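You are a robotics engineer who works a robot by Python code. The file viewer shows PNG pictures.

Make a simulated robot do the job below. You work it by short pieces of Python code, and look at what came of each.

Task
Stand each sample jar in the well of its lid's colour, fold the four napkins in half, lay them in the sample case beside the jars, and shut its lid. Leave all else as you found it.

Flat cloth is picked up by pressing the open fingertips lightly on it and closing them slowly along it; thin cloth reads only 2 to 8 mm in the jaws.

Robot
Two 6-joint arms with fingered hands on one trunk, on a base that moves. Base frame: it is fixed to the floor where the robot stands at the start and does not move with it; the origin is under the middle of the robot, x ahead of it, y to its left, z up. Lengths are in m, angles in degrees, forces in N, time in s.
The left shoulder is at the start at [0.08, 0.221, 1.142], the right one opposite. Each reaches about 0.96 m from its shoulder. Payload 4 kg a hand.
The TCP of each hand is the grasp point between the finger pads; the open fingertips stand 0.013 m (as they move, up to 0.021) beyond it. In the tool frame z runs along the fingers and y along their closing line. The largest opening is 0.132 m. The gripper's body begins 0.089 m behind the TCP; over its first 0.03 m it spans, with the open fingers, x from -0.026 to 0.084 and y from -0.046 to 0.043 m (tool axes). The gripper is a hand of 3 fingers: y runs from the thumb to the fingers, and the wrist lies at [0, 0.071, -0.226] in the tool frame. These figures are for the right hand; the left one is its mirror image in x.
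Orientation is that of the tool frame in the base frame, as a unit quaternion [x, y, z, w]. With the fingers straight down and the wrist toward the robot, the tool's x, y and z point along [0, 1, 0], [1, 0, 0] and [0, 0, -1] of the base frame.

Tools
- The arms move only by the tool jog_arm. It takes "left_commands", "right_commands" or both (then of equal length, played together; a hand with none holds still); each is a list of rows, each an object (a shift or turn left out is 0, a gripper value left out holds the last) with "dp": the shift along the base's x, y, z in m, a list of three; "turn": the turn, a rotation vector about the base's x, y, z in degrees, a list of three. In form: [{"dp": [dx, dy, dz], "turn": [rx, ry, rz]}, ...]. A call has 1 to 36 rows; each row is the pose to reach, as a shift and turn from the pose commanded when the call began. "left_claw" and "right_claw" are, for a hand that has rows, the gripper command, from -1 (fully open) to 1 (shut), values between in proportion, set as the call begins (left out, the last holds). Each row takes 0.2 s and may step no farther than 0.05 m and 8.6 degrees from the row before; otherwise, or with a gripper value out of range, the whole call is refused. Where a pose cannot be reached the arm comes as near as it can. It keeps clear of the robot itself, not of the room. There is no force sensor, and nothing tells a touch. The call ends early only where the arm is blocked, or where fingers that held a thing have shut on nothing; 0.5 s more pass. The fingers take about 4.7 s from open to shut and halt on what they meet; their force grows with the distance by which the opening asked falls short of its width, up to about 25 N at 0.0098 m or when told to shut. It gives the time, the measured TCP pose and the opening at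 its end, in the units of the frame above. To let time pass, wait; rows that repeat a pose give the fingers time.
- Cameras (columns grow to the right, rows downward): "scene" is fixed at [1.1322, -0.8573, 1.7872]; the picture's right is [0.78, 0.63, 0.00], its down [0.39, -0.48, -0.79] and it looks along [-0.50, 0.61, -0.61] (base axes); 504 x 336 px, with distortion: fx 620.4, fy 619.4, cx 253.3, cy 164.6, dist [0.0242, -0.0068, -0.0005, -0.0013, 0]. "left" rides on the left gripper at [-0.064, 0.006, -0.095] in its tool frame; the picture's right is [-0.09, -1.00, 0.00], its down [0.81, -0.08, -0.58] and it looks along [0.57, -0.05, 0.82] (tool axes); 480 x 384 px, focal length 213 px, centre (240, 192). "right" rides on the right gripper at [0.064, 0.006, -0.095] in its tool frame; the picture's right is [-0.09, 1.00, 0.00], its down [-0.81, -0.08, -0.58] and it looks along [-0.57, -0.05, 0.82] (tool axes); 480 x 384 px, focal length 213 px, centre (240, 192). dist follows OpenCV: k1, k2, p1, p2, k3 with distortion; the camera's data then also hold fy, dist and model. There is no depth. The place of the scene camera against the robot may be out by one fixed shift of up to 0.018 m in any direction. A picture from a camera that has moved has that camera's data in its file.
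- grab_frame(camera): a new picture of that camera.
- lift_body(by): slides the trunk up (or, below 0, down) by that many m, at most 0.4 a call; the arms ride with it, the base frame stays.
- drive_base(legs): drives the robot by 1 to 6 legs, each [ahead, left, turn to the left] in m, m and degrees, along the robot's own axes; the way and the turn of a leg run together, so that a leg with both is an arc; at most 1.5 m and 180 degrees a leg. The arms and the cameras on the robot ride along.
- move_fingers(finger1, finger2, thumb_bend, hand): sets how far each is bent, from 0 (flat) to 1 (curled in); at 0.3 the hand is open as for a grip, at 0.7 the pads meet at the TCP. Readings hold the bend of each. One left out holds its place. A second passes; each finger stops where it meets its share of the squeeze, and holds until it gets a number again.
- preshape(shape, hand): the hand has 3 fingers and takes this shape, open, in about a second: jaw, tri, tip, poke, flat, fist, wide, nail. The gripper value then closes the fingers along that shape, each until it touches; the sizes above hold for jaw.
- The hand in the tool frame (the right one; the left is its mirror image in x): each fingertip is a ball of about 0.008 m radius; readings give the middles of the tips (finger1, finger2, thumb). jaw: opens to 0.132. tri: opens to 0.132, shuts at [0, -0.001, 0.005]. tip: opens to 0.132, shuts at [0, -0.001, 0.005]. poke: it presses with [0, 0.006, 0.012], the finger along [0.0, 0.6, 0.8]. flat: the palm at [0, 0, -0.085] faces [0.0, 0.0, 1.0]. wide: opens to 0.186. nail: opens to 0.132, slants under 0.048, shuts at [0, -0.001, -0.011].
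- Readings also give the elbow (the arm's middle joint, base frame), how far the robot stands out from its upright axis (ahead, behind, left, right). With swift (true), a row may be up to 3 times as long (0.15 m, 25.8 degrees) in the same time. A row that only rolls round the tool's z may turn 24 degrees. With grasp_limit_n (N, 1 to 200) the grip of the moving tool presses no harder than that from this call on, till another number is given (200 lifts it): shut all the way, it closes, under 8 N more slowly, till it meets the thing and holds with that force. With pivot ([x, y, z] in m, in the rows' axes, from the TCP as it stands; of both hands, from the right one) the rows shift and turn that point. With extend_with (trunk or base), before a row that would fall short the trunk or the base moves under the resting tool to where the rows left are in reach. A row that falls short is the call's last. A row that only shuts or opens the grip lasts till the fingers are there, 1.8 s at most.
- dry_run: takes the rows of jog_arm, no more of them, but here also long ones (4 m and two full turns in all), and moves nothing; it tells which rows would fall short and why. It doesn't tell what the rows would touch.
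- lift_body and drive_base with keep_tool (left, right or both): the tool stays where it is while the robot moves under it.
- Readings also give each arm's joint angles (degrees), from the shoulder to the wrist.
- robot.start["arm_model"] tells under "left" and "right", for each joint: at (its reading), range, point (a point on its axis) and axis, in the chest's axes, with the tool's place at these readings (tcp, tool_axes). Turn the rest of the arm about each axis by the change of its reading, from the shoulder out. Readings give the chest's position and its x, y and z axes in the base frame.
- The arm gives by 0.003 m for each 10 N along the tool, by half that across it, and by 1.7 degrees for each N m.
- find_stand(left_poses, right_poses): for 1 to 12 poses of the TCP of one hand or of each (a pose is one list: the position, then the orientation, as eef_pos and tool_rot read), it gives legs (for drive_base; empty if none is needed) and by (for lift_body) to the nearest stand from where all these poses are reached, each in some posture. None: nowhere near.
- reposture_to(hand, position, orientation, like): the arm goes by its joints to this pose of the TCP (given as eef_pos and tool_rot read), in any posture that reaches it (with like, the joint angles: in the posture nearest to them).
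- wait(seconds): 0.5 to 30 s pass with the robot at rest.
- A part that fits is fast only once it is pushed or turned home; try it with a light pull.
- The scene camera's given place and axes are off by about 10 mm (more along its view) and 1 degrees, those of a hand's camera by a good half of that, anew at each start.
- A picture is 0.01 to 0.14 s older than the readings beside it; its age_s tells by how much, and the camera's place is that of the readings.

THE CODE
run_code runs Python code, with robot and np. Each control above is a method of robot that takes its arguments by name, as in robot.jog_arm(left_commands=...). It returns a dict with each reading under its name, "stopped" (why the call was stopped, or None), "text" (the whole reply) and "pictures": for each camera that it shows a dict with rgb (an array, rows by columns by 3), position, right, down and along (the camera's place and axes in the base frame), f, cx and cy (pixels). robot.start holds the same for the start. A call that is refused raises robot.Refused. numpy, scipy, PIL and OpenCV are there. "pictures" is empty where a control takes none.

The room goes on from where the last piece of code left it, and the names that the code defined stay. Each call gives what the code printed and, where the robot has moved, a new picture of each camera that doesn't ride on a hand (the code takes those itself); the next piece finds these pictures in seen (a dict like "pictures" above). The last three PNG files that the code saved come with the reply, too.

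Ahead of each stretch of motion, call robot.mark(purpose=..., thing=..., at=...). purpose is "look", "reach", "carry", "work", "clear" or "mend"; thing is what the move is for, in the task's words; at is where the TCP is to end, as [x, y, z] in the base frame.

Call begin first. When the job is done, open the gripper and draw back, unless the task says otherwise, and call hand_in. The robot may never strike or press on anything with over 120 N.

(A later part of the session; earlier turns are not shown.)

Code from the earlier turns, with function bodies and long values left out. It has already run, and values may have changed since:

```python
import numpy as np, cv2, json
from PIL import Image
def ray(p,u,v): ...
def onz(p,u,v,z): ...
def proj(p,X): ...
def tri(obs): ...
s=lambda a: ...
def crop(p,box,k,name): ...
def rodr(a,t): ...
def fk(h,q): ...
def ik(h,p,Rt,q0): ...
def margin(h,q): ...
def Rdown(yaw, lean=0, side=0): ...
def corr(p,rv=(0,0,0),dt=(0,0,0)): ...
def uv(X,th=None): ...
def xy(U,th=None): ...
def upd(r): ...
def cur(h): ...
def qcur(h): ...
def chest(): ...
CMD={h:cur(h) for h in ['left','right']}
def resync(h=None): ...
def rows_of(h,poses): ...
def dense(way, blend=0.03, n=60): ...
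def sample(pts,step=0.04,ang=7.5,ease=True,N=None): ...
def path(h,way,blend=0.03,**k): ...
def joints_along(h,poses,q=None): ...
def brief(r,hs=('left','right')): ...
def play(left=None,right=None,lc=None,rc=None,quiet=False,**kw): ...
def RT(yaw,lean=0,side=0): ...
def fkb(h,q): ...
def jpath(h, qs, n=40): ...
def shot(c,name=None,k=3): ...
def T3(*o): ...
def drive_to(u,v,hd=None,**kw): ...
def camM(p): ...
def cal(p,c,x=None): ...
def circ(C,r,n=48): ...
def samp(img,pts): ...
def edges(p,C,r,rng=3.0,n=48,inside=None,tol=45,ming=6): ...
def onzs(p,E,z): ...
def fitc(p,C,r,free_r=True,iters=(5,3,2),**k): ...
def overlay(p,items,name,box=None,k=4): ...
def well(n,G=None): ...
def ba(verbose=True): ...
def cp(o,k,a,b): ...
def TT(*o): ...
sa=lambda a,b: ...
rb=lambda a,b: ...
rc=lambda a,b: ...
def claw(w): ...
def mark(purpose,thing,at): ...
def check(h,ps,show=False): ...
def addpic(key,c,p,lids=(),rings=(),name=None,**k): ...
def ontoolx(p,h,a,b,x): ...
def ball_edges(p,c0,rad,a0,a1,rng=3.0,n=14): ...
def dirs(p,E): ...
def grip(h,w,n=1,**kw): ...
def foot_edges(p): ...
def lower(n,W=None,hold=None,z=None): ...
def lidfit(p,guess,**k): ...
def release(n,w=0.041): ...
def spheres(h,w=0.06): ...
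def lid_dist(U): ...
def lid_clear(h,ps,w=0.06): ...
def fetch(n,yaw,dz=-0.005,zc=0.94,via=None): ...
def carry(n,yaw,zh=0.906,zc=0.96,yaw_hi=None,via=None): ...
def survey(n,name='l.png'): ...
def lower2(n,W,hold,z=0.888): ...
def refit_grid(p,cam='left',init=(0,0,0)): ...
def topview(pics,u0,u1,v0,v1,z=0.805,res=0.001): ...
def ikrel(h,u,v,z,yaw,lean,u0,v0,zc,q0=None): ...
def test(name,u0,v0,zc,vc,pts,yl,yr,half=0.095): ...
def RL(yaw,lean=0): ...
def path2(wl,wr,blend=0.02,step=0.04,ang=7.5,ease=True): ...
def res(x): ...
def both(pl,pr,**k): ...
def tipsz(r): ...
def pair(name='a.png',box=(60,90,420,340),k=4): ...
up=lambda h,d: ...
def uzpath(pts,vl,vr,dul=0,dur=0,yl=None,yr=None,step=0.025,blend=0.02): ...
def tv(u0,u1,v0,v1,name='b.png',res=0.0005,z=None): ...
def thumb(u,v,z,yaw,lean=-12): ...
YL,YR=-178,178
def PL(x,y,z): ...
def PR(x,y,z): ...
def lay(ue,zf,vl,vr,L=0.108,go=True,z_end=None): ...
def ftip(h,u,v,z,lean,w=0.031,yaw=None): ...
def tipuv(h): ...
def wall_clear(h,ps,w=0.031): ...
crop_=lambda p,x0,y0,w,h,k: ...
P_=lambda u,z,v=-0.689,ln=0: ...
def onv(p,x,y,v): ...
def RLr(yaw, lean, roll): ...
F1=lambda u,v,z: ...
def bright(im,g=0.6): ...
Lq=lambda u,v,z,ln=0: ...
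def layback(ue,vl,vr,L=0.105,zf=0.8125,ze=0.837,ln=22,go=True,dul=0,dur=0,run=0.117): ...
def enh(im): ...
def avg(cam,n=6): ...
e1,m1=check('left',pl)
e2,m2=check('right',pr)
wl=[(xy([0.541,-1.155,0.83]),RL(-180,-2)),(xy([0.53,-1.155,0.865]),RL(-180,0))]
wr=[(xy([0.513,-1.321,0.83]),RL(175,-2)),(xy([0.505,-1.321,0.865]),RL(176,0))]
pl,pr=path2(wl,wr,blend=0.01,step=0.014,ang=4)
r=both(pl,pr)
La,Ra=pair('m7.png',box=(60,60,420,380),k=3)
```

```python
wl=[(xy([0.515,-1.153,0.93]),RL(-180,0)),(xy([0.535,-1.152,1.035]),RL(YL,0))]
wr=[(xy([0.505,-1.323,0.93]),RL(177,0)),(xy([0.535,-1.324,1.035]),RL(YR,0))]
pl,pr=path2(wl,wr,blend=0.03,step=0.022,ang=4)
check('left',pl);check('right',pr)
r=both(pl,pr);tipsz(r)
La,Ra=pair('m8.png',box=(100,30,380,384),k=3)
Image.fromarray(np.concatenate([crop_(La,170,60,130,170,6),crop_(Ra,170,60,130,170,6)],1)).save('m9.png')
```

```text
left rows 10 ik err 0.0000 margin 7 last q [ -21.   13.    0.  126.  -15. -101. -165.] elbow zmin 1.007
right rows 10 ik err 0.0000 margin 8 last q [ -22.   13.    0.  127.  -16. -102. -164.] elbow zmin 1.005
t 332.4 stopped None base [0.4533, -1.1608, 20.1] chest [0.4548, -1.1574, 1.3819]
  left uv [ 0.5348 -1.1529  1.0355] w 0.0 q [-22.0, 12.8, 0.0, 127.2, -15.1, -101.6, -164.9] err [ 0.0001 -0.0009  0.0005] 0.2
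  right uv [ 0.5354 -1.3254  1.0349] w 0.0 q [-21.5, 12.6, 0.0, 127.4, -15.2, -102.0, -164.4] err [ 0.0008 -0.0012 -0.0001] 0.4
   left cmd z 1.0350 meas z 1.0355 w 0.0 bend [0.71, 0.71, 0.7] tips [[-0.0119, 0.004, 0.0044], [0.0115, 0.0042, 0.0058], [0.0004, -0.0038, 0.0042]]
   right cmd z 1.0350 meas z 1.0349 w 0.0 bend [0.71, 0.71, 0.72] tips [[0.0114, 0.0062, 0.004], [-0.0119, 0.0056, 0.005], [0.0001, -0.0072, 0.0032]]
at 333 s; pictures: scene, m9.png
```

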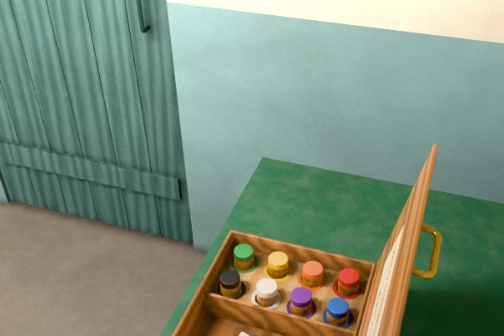

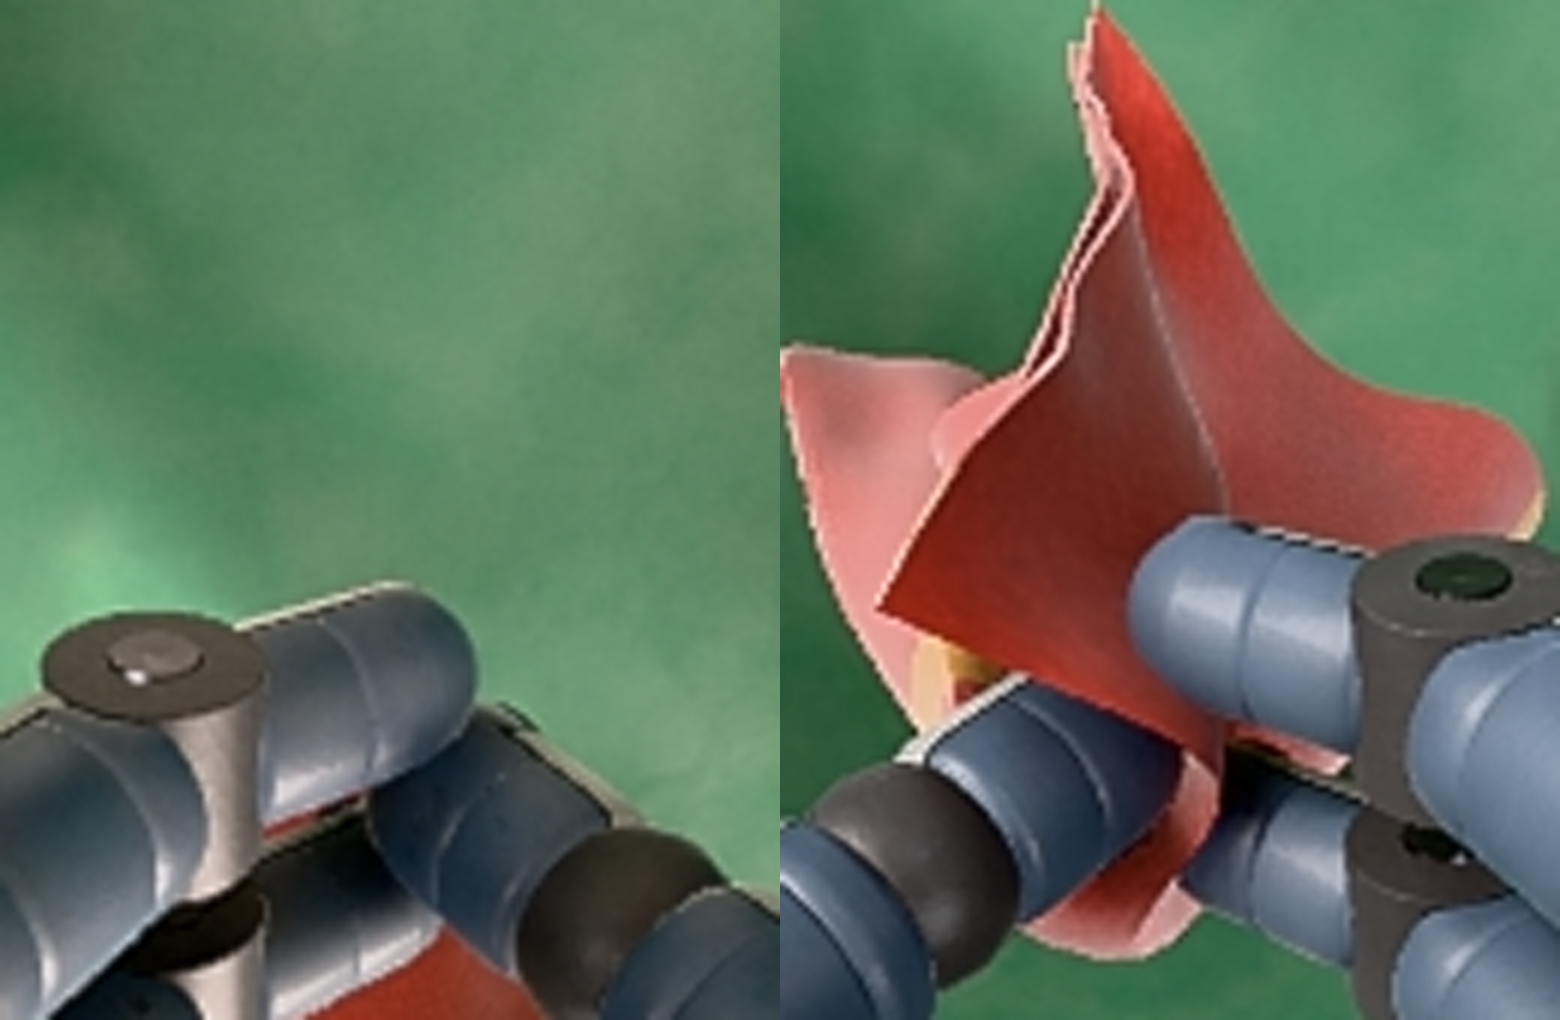

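View /workdir/runs/start0/m8.png

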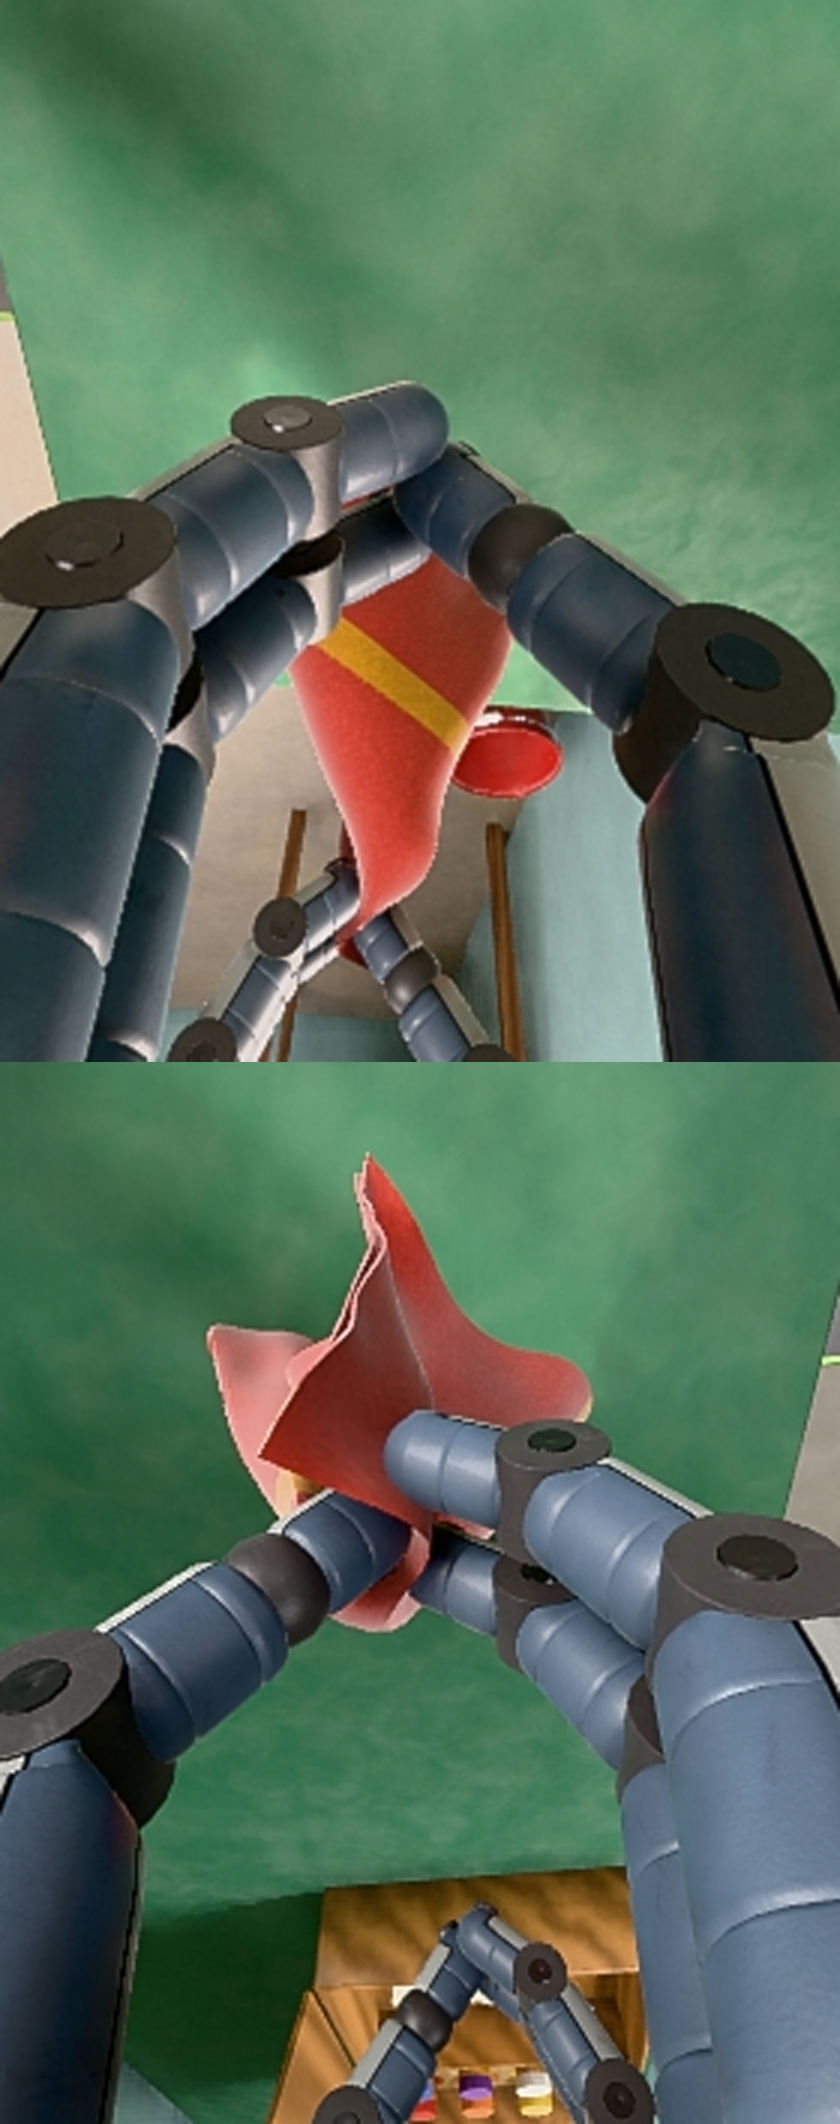

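View /workdir/runs/start0/m9.png

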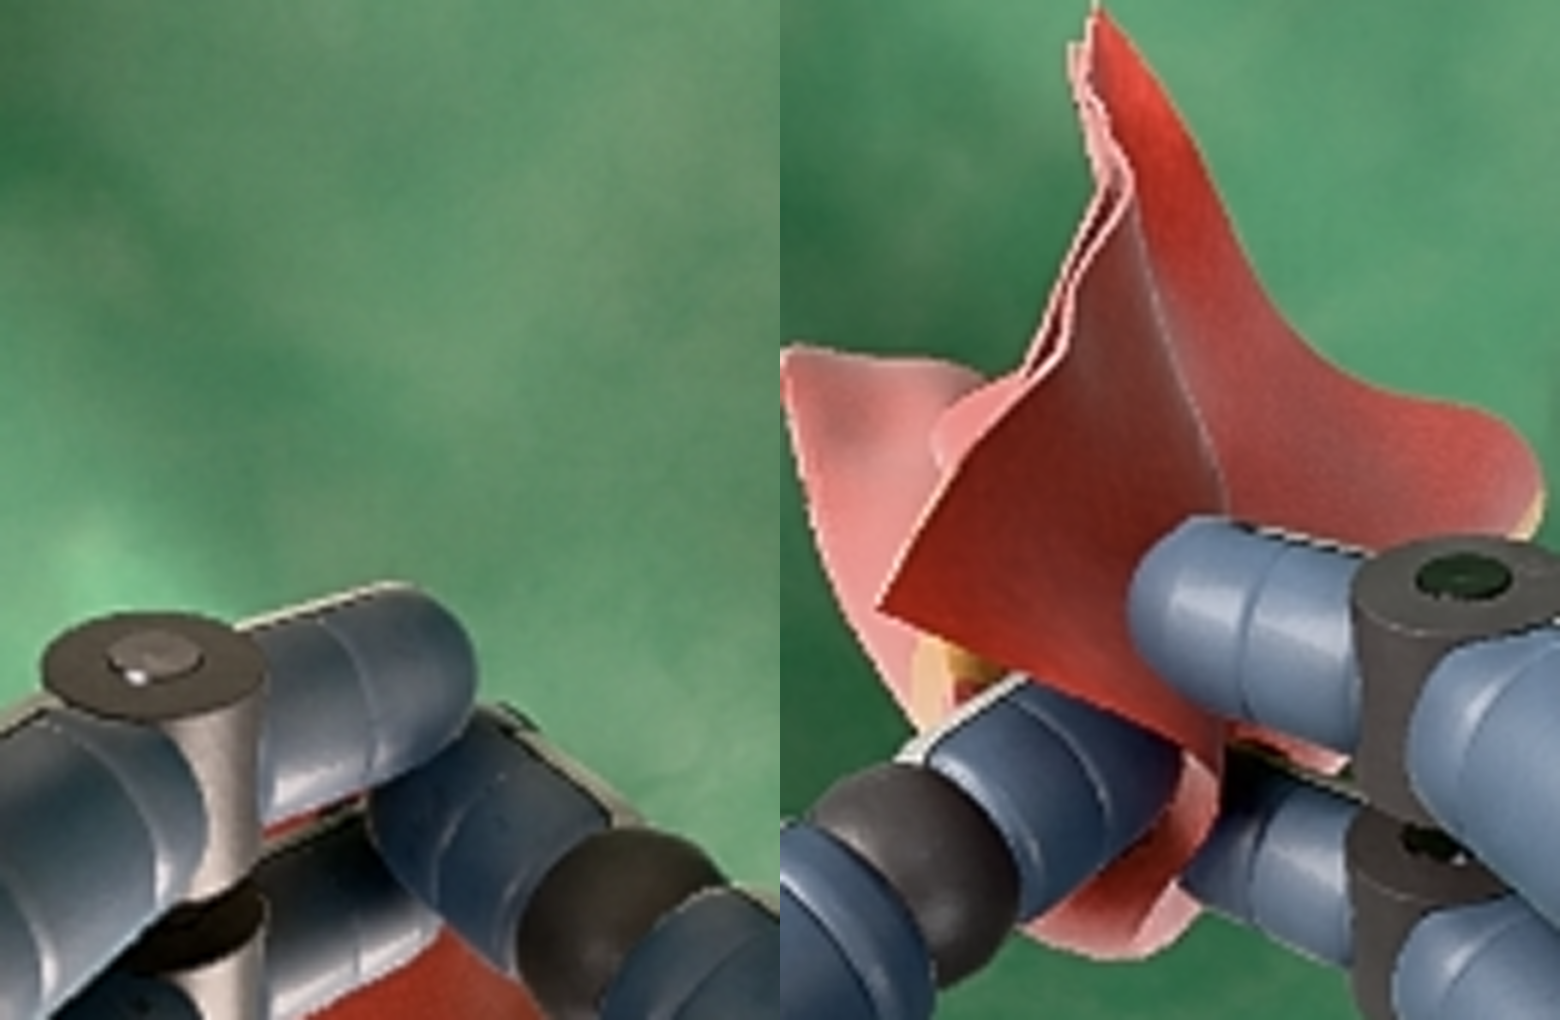

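```python
mark('mend','red napkin',CMD['left'][0])
r=play(left=[CMD['left']],lc=claw(0.10))
La,Ra=avg('left'),avg('right')
Image.fromarray(np.concatenate([cv2.resize(p['rgb'],None,fx=2.2,fy=2.2,interpolation=cv2.INTER_CUBIC) for p in (La,Ra)],1)).save('n1.png')
```

```text
t 333.9 stopped None base [0.4533, -1.1608, 20.1] chest [0.4549, -1.1574, 1.3819]
  left uv [ 0.5348 -1.1529  1.0352] w 0.1011 q [-22.0, 12.7, 0.0, 127.1, -15.1, -101.6, -164.9] err [ 0.0001 -0.0009  0.0002] 0.2
at 335 s; pictures: scene
```

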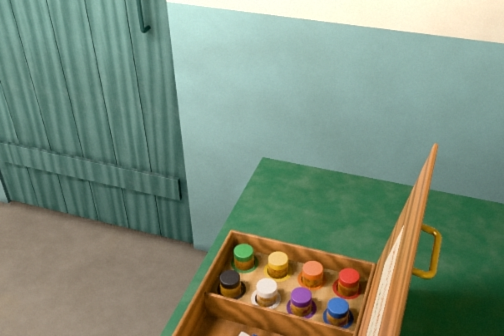

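View /workdir/runs/start0/n1.png

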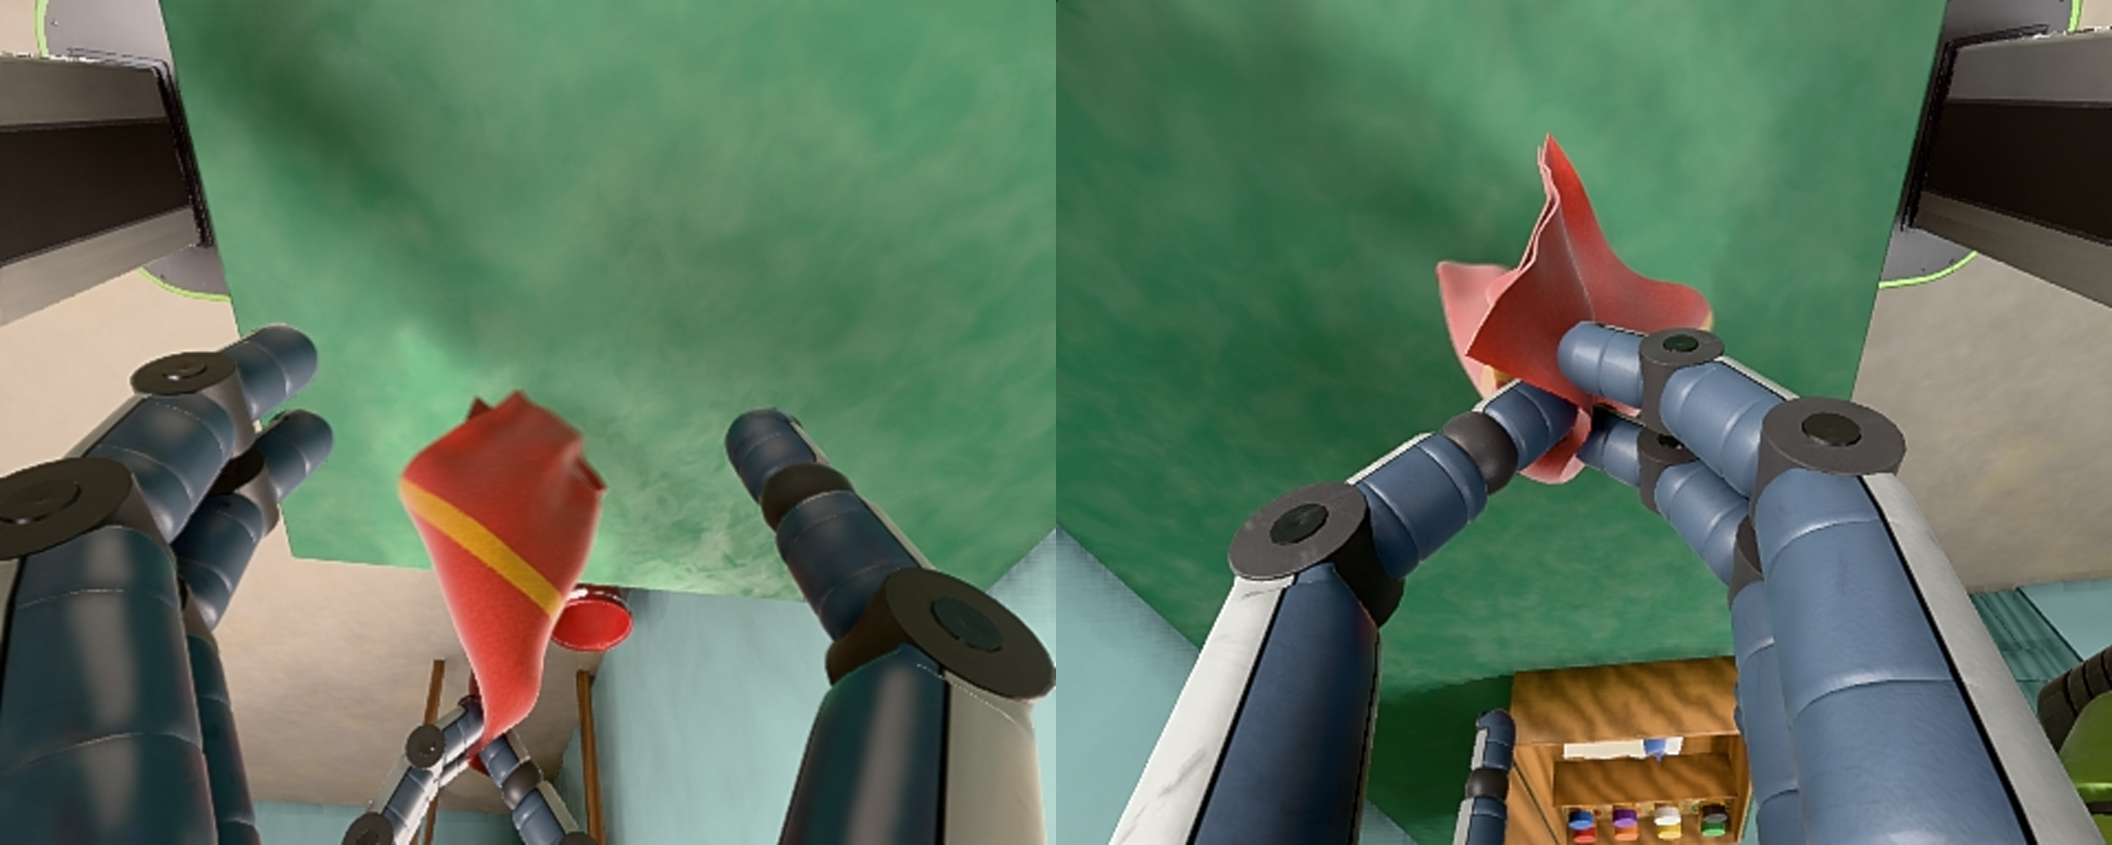

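```python
a=cv2.resize(np.ascontiguousarray(La['rgb'][160:370,160:300]),None,fx=6,fy=6,interpolation=cv2.INTER_CUBIC)
b=cv2.resize(np.ascontiguousarray(Ra['rgb'][40:250,160:310]),None,fx=6,fy=6,interpolation=cv2.INTER_CUBIC)
im=np.concatenate([a,b],1).astype(float);im=(255*(im/255)**0.7).astype(np.uint8)
Image.fromarray(im).save('n2.png')
for p,c in ((La,'left'),(Ra,'right')):
    q=cal(p,c);print(c,uv(q['position']),uv(q['along']),uv(q['down']))
```

```text
left [ 0.5268 -1.0882  1.1287] [ 0.0667 -0.5621 -0.8244] [ 0.1085 -0.8172  0.566 ]
right [ 0.5252 -1.3861  1.1286] [ 0.0627  0.5765 -0.8147] [0.1054 0.8079 0.5798]
at 335 s; pictures: n2.png
```

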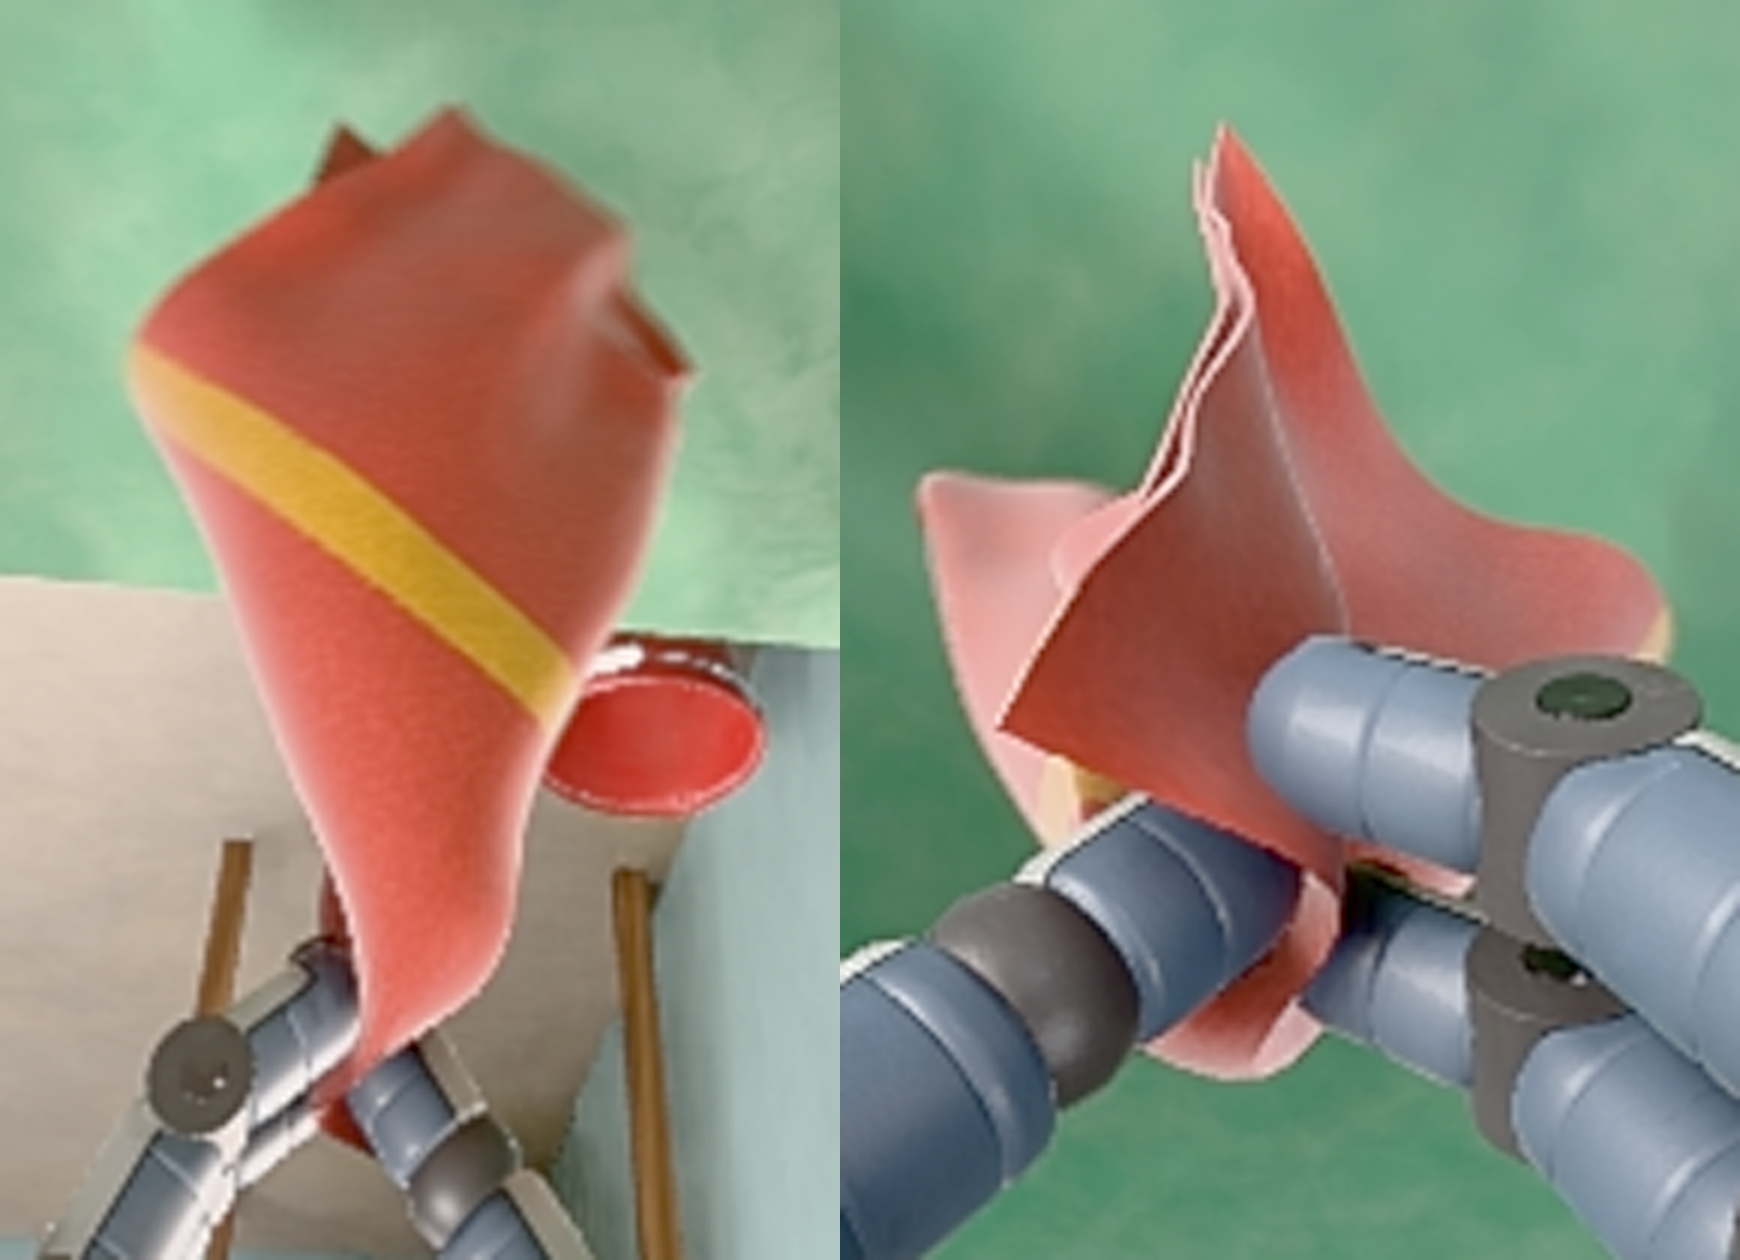

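```python
Lc,Rc=cal(La,'left'),cal(Ra,'right')
fl=lambda x,y:(160+x/6-0.42,160+y/6-0.42);fr=lambda x,y:(160+(x-840)/6-0.42,40+y/6-0.42)
print('fold end',TT((Lc,fl(692,375)),(Rc,fr(922,480))))
print('right corners',TT((Lc,fl(345,122)),(Rc,fr(1225,122))))
print('ridge/stripe',TT((Lc,fl(132,350)),(Rc,fr(1668,610))))
print('stripe at fold',TT((Lc,fl(575,675)),(Rc,fr(1045,770))))
for z in (0.806,0.82,0.84,0.86): print('left corner',z,uv(onz(Lc,*fl(455,105),z)))
print(tipuv('right'))
```

```text
fold end (array([ 0.6122, -1.3182,  0.8675]), array([0.0002, 0.0002]))
right corners (array([ 0.5277, -1.3577,  0.7011]), array([0.0244, 0.0244]))
ridge/stripe (array([ 0.4717, -1.2901,  0.9101]), array([0.0005, 0.0005]))
stripe at fold (array([ 0.572 , -1.3056,  0.9739]), array([0.0001, 0.0001]))
left corner 0.806 [ 0.5409 -1.2779  0.806 ]
left corner 0.82 [ 0.5403 -1.2697  0.82  ]
left corner 0.84 [ 0.5394 -1.2579  0.84  ]
left corner 0.86 [ 0.5385 -1.2462  0.86  ]
[[ 0.5287 -1.3366  1.0306]
 [ 0.53   -1.3133  1.0297]
 [ 0.5425 -1.3257  1.0314]]
at 335 s; pictures: none, as the robot has not moved
```

```python
mark('mend','red napkin',xy([0.615,-1.445,0.905]))
pr=path('right',[(xy([0.555,-1.362,0.990]),RL(174,0)),(xy([0.615,-1.445,0.905]),RL(162,0))],blend=0.03,step=0.02,ang=5)
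check('right',pr)
r=play(right=pr)
La,Ra=avg('left',3),avg('right',3)
Image.fromarray(np.concatenate([cv2.resize(p['rgb'],None,fx=2.2,fy=2.2,interpolation=cv2.INTER_CUBIC) for p in (La,Ra)],1)).save('n3.png')
Image.fromarray(topview([cal(La,'left'),cal(Ra,'right')],0.42,0.76,-1.54,-1.18,0.808,0.0005)).save('n4.png')
```

```text
right rows 12 ik err 0.0000 margin 8 last q [  -5.   10.    0.  105.  -15.  -78. -158.] elbow zmin 1.017
t 338.2 stopped None base [0.4533, -1.1608, 20.1] chest [0.4552, -1.1577, 1.3819]
  right uv [ 0.6154 -1.4468  0.9048] w 0.0 q [-4.4, 9.6, 0.0, 105.9, -14.8, -78.1, -158.9] err [ 0.001  -0.0016 -0.0002] 0.2
at 338 s; pictures: scene, n4.png
```

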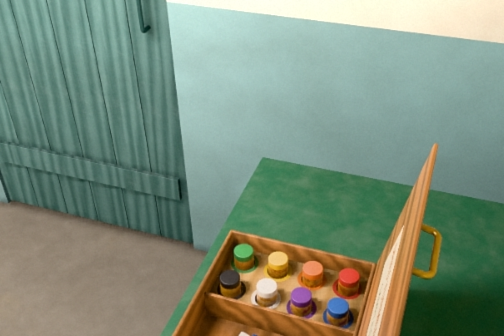

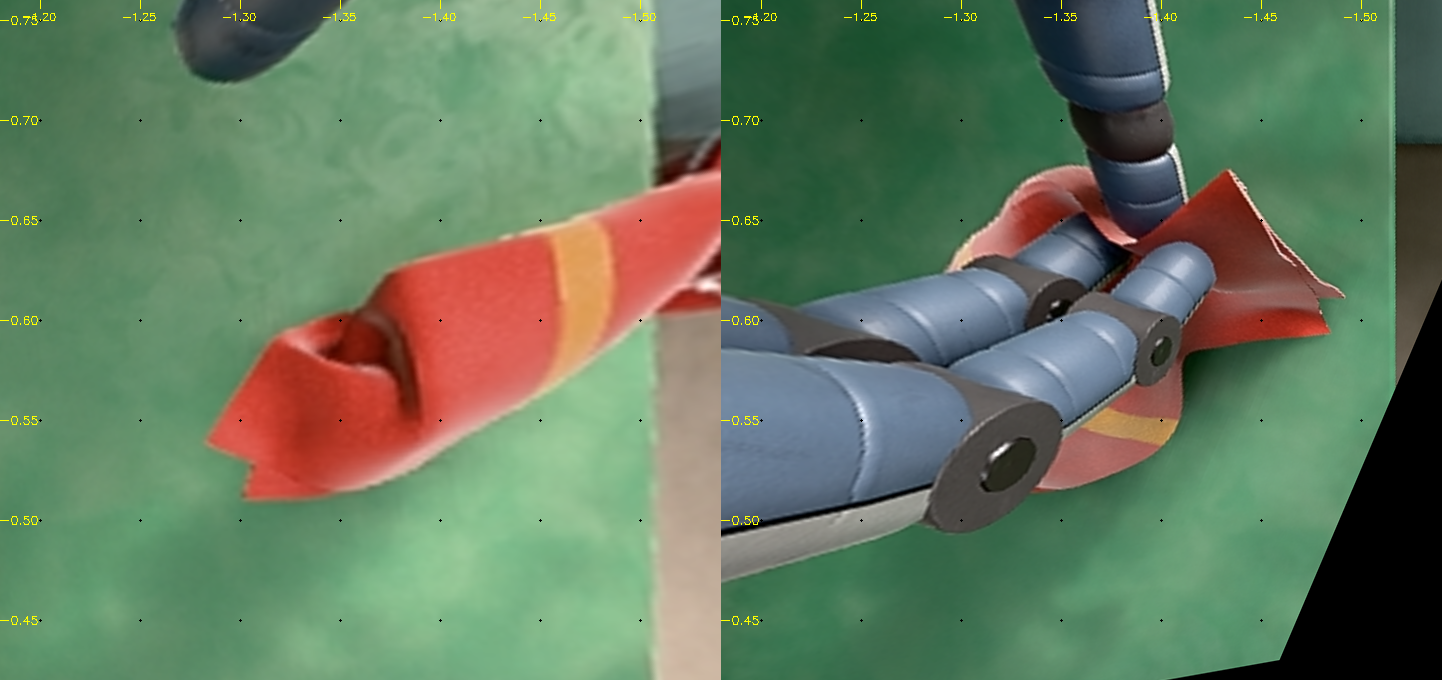

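View /workdir/runs/start0/n3.png

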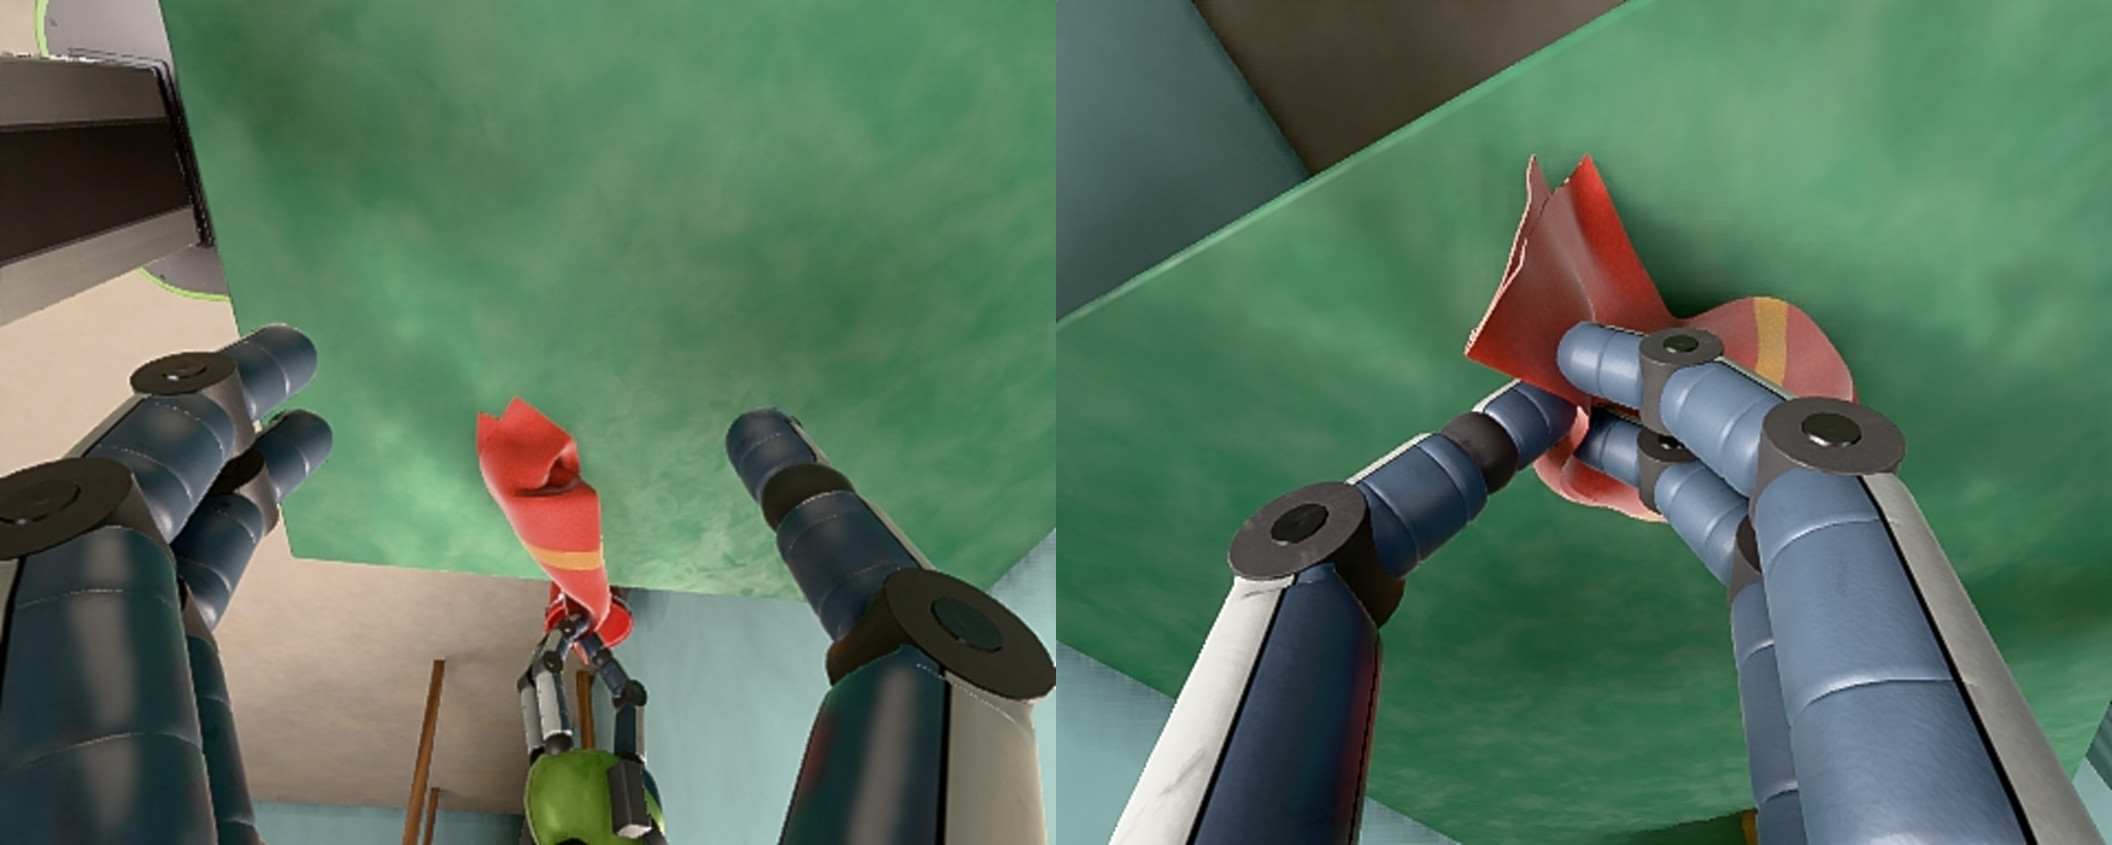

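```python
La,Ra=avg('left',8),avg('right',8)
a=crop_(La,205,170,100,160,8)
b=crop_(Ra,170,40,150,213,6)
b=cv2.copyMakeBorder(b,0,a.shape[0]-b.shape[0],0,0,0)
Image.fromarray(bright(np.concatenate([a,b],1),0.8)).save('n5.png')
```

```text
at 338 s; pictures: n5.png
```

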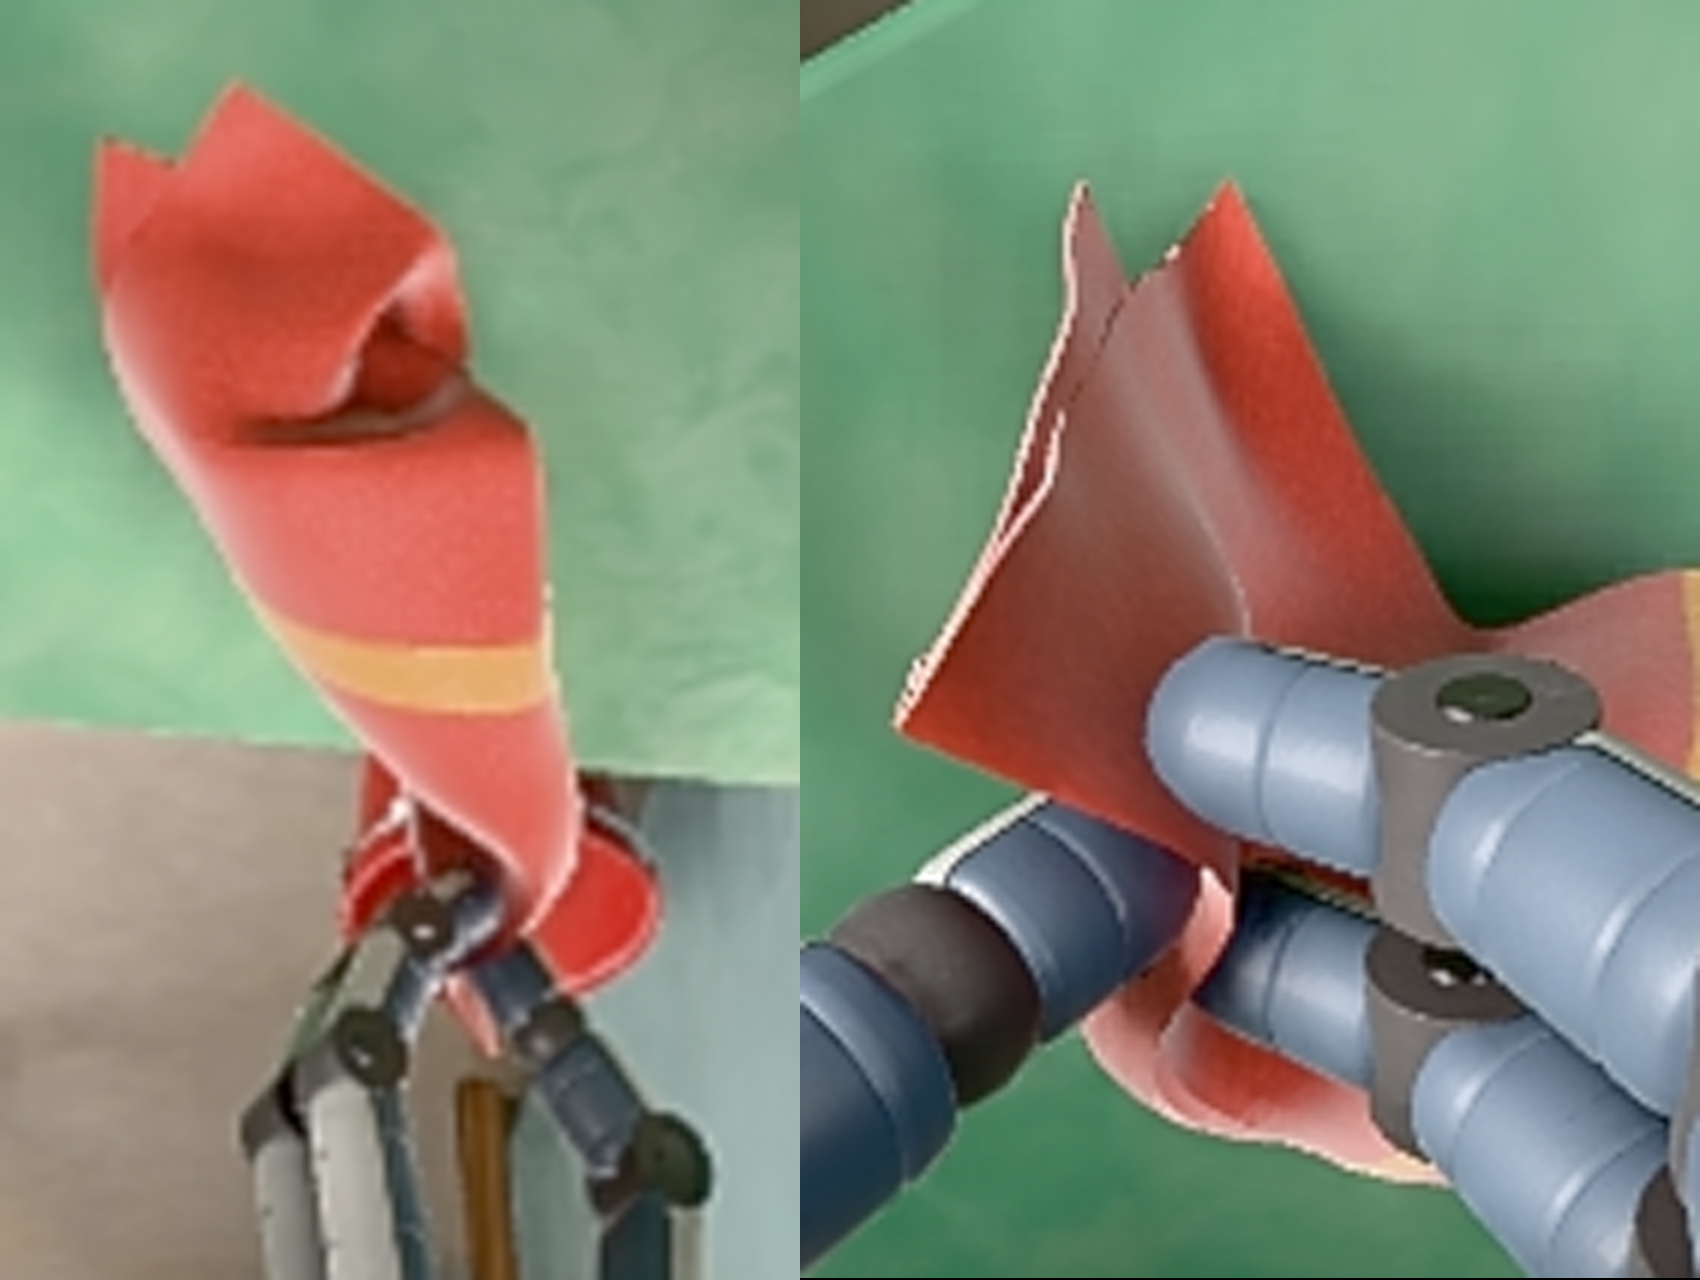

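```python
mark('mend','red napkin',xy([0.655,-1.520,0.868]))
pr=path('right',[(xy([0.655,-1.520,0.868]),RL(158,0))],step=0.018,ang=5)
check('right',pr)
r=play(right=pr)
La,Ra=avg('left',6),avg('right',6)
a=crop_(La,205,170,100,160,8)
b=crop_(Ra,150,40,213,213,6)
b=cv2.copyMakeBorder(b,0,a.shape[0]-b.shape[0],0,0,0)
Image.fromarray(bright(np.concatenate([a,b],1),0.8)).save('n6.png')
Image.fromarray(topview([cal(La,'left'),cal(Ra,'right')],0.45,0.76,-1.58,-1.24,0.808,0.0005)).save('n7.png')
```

```text
right rows 7 ik err 0.0000 margin 11 last q [   4.   15.    0.   93.  -13.  -69. -161.] elbow zmin 1.020
t 340.1 stopped None base [0.4533, -1.1608, 20.1] chest [0.4554, -1.1578, 1.3818]
  right uv [ 0.6548 -1.5219  0.8674] w 0.0 q [4.7, 14.1, 0.0, 93.4, -11.9, -69.3, -161.8] err [ 0.0005 -0.0018 -0.0006] 0.3
at 340 s; pictures: scene, n7.png
```

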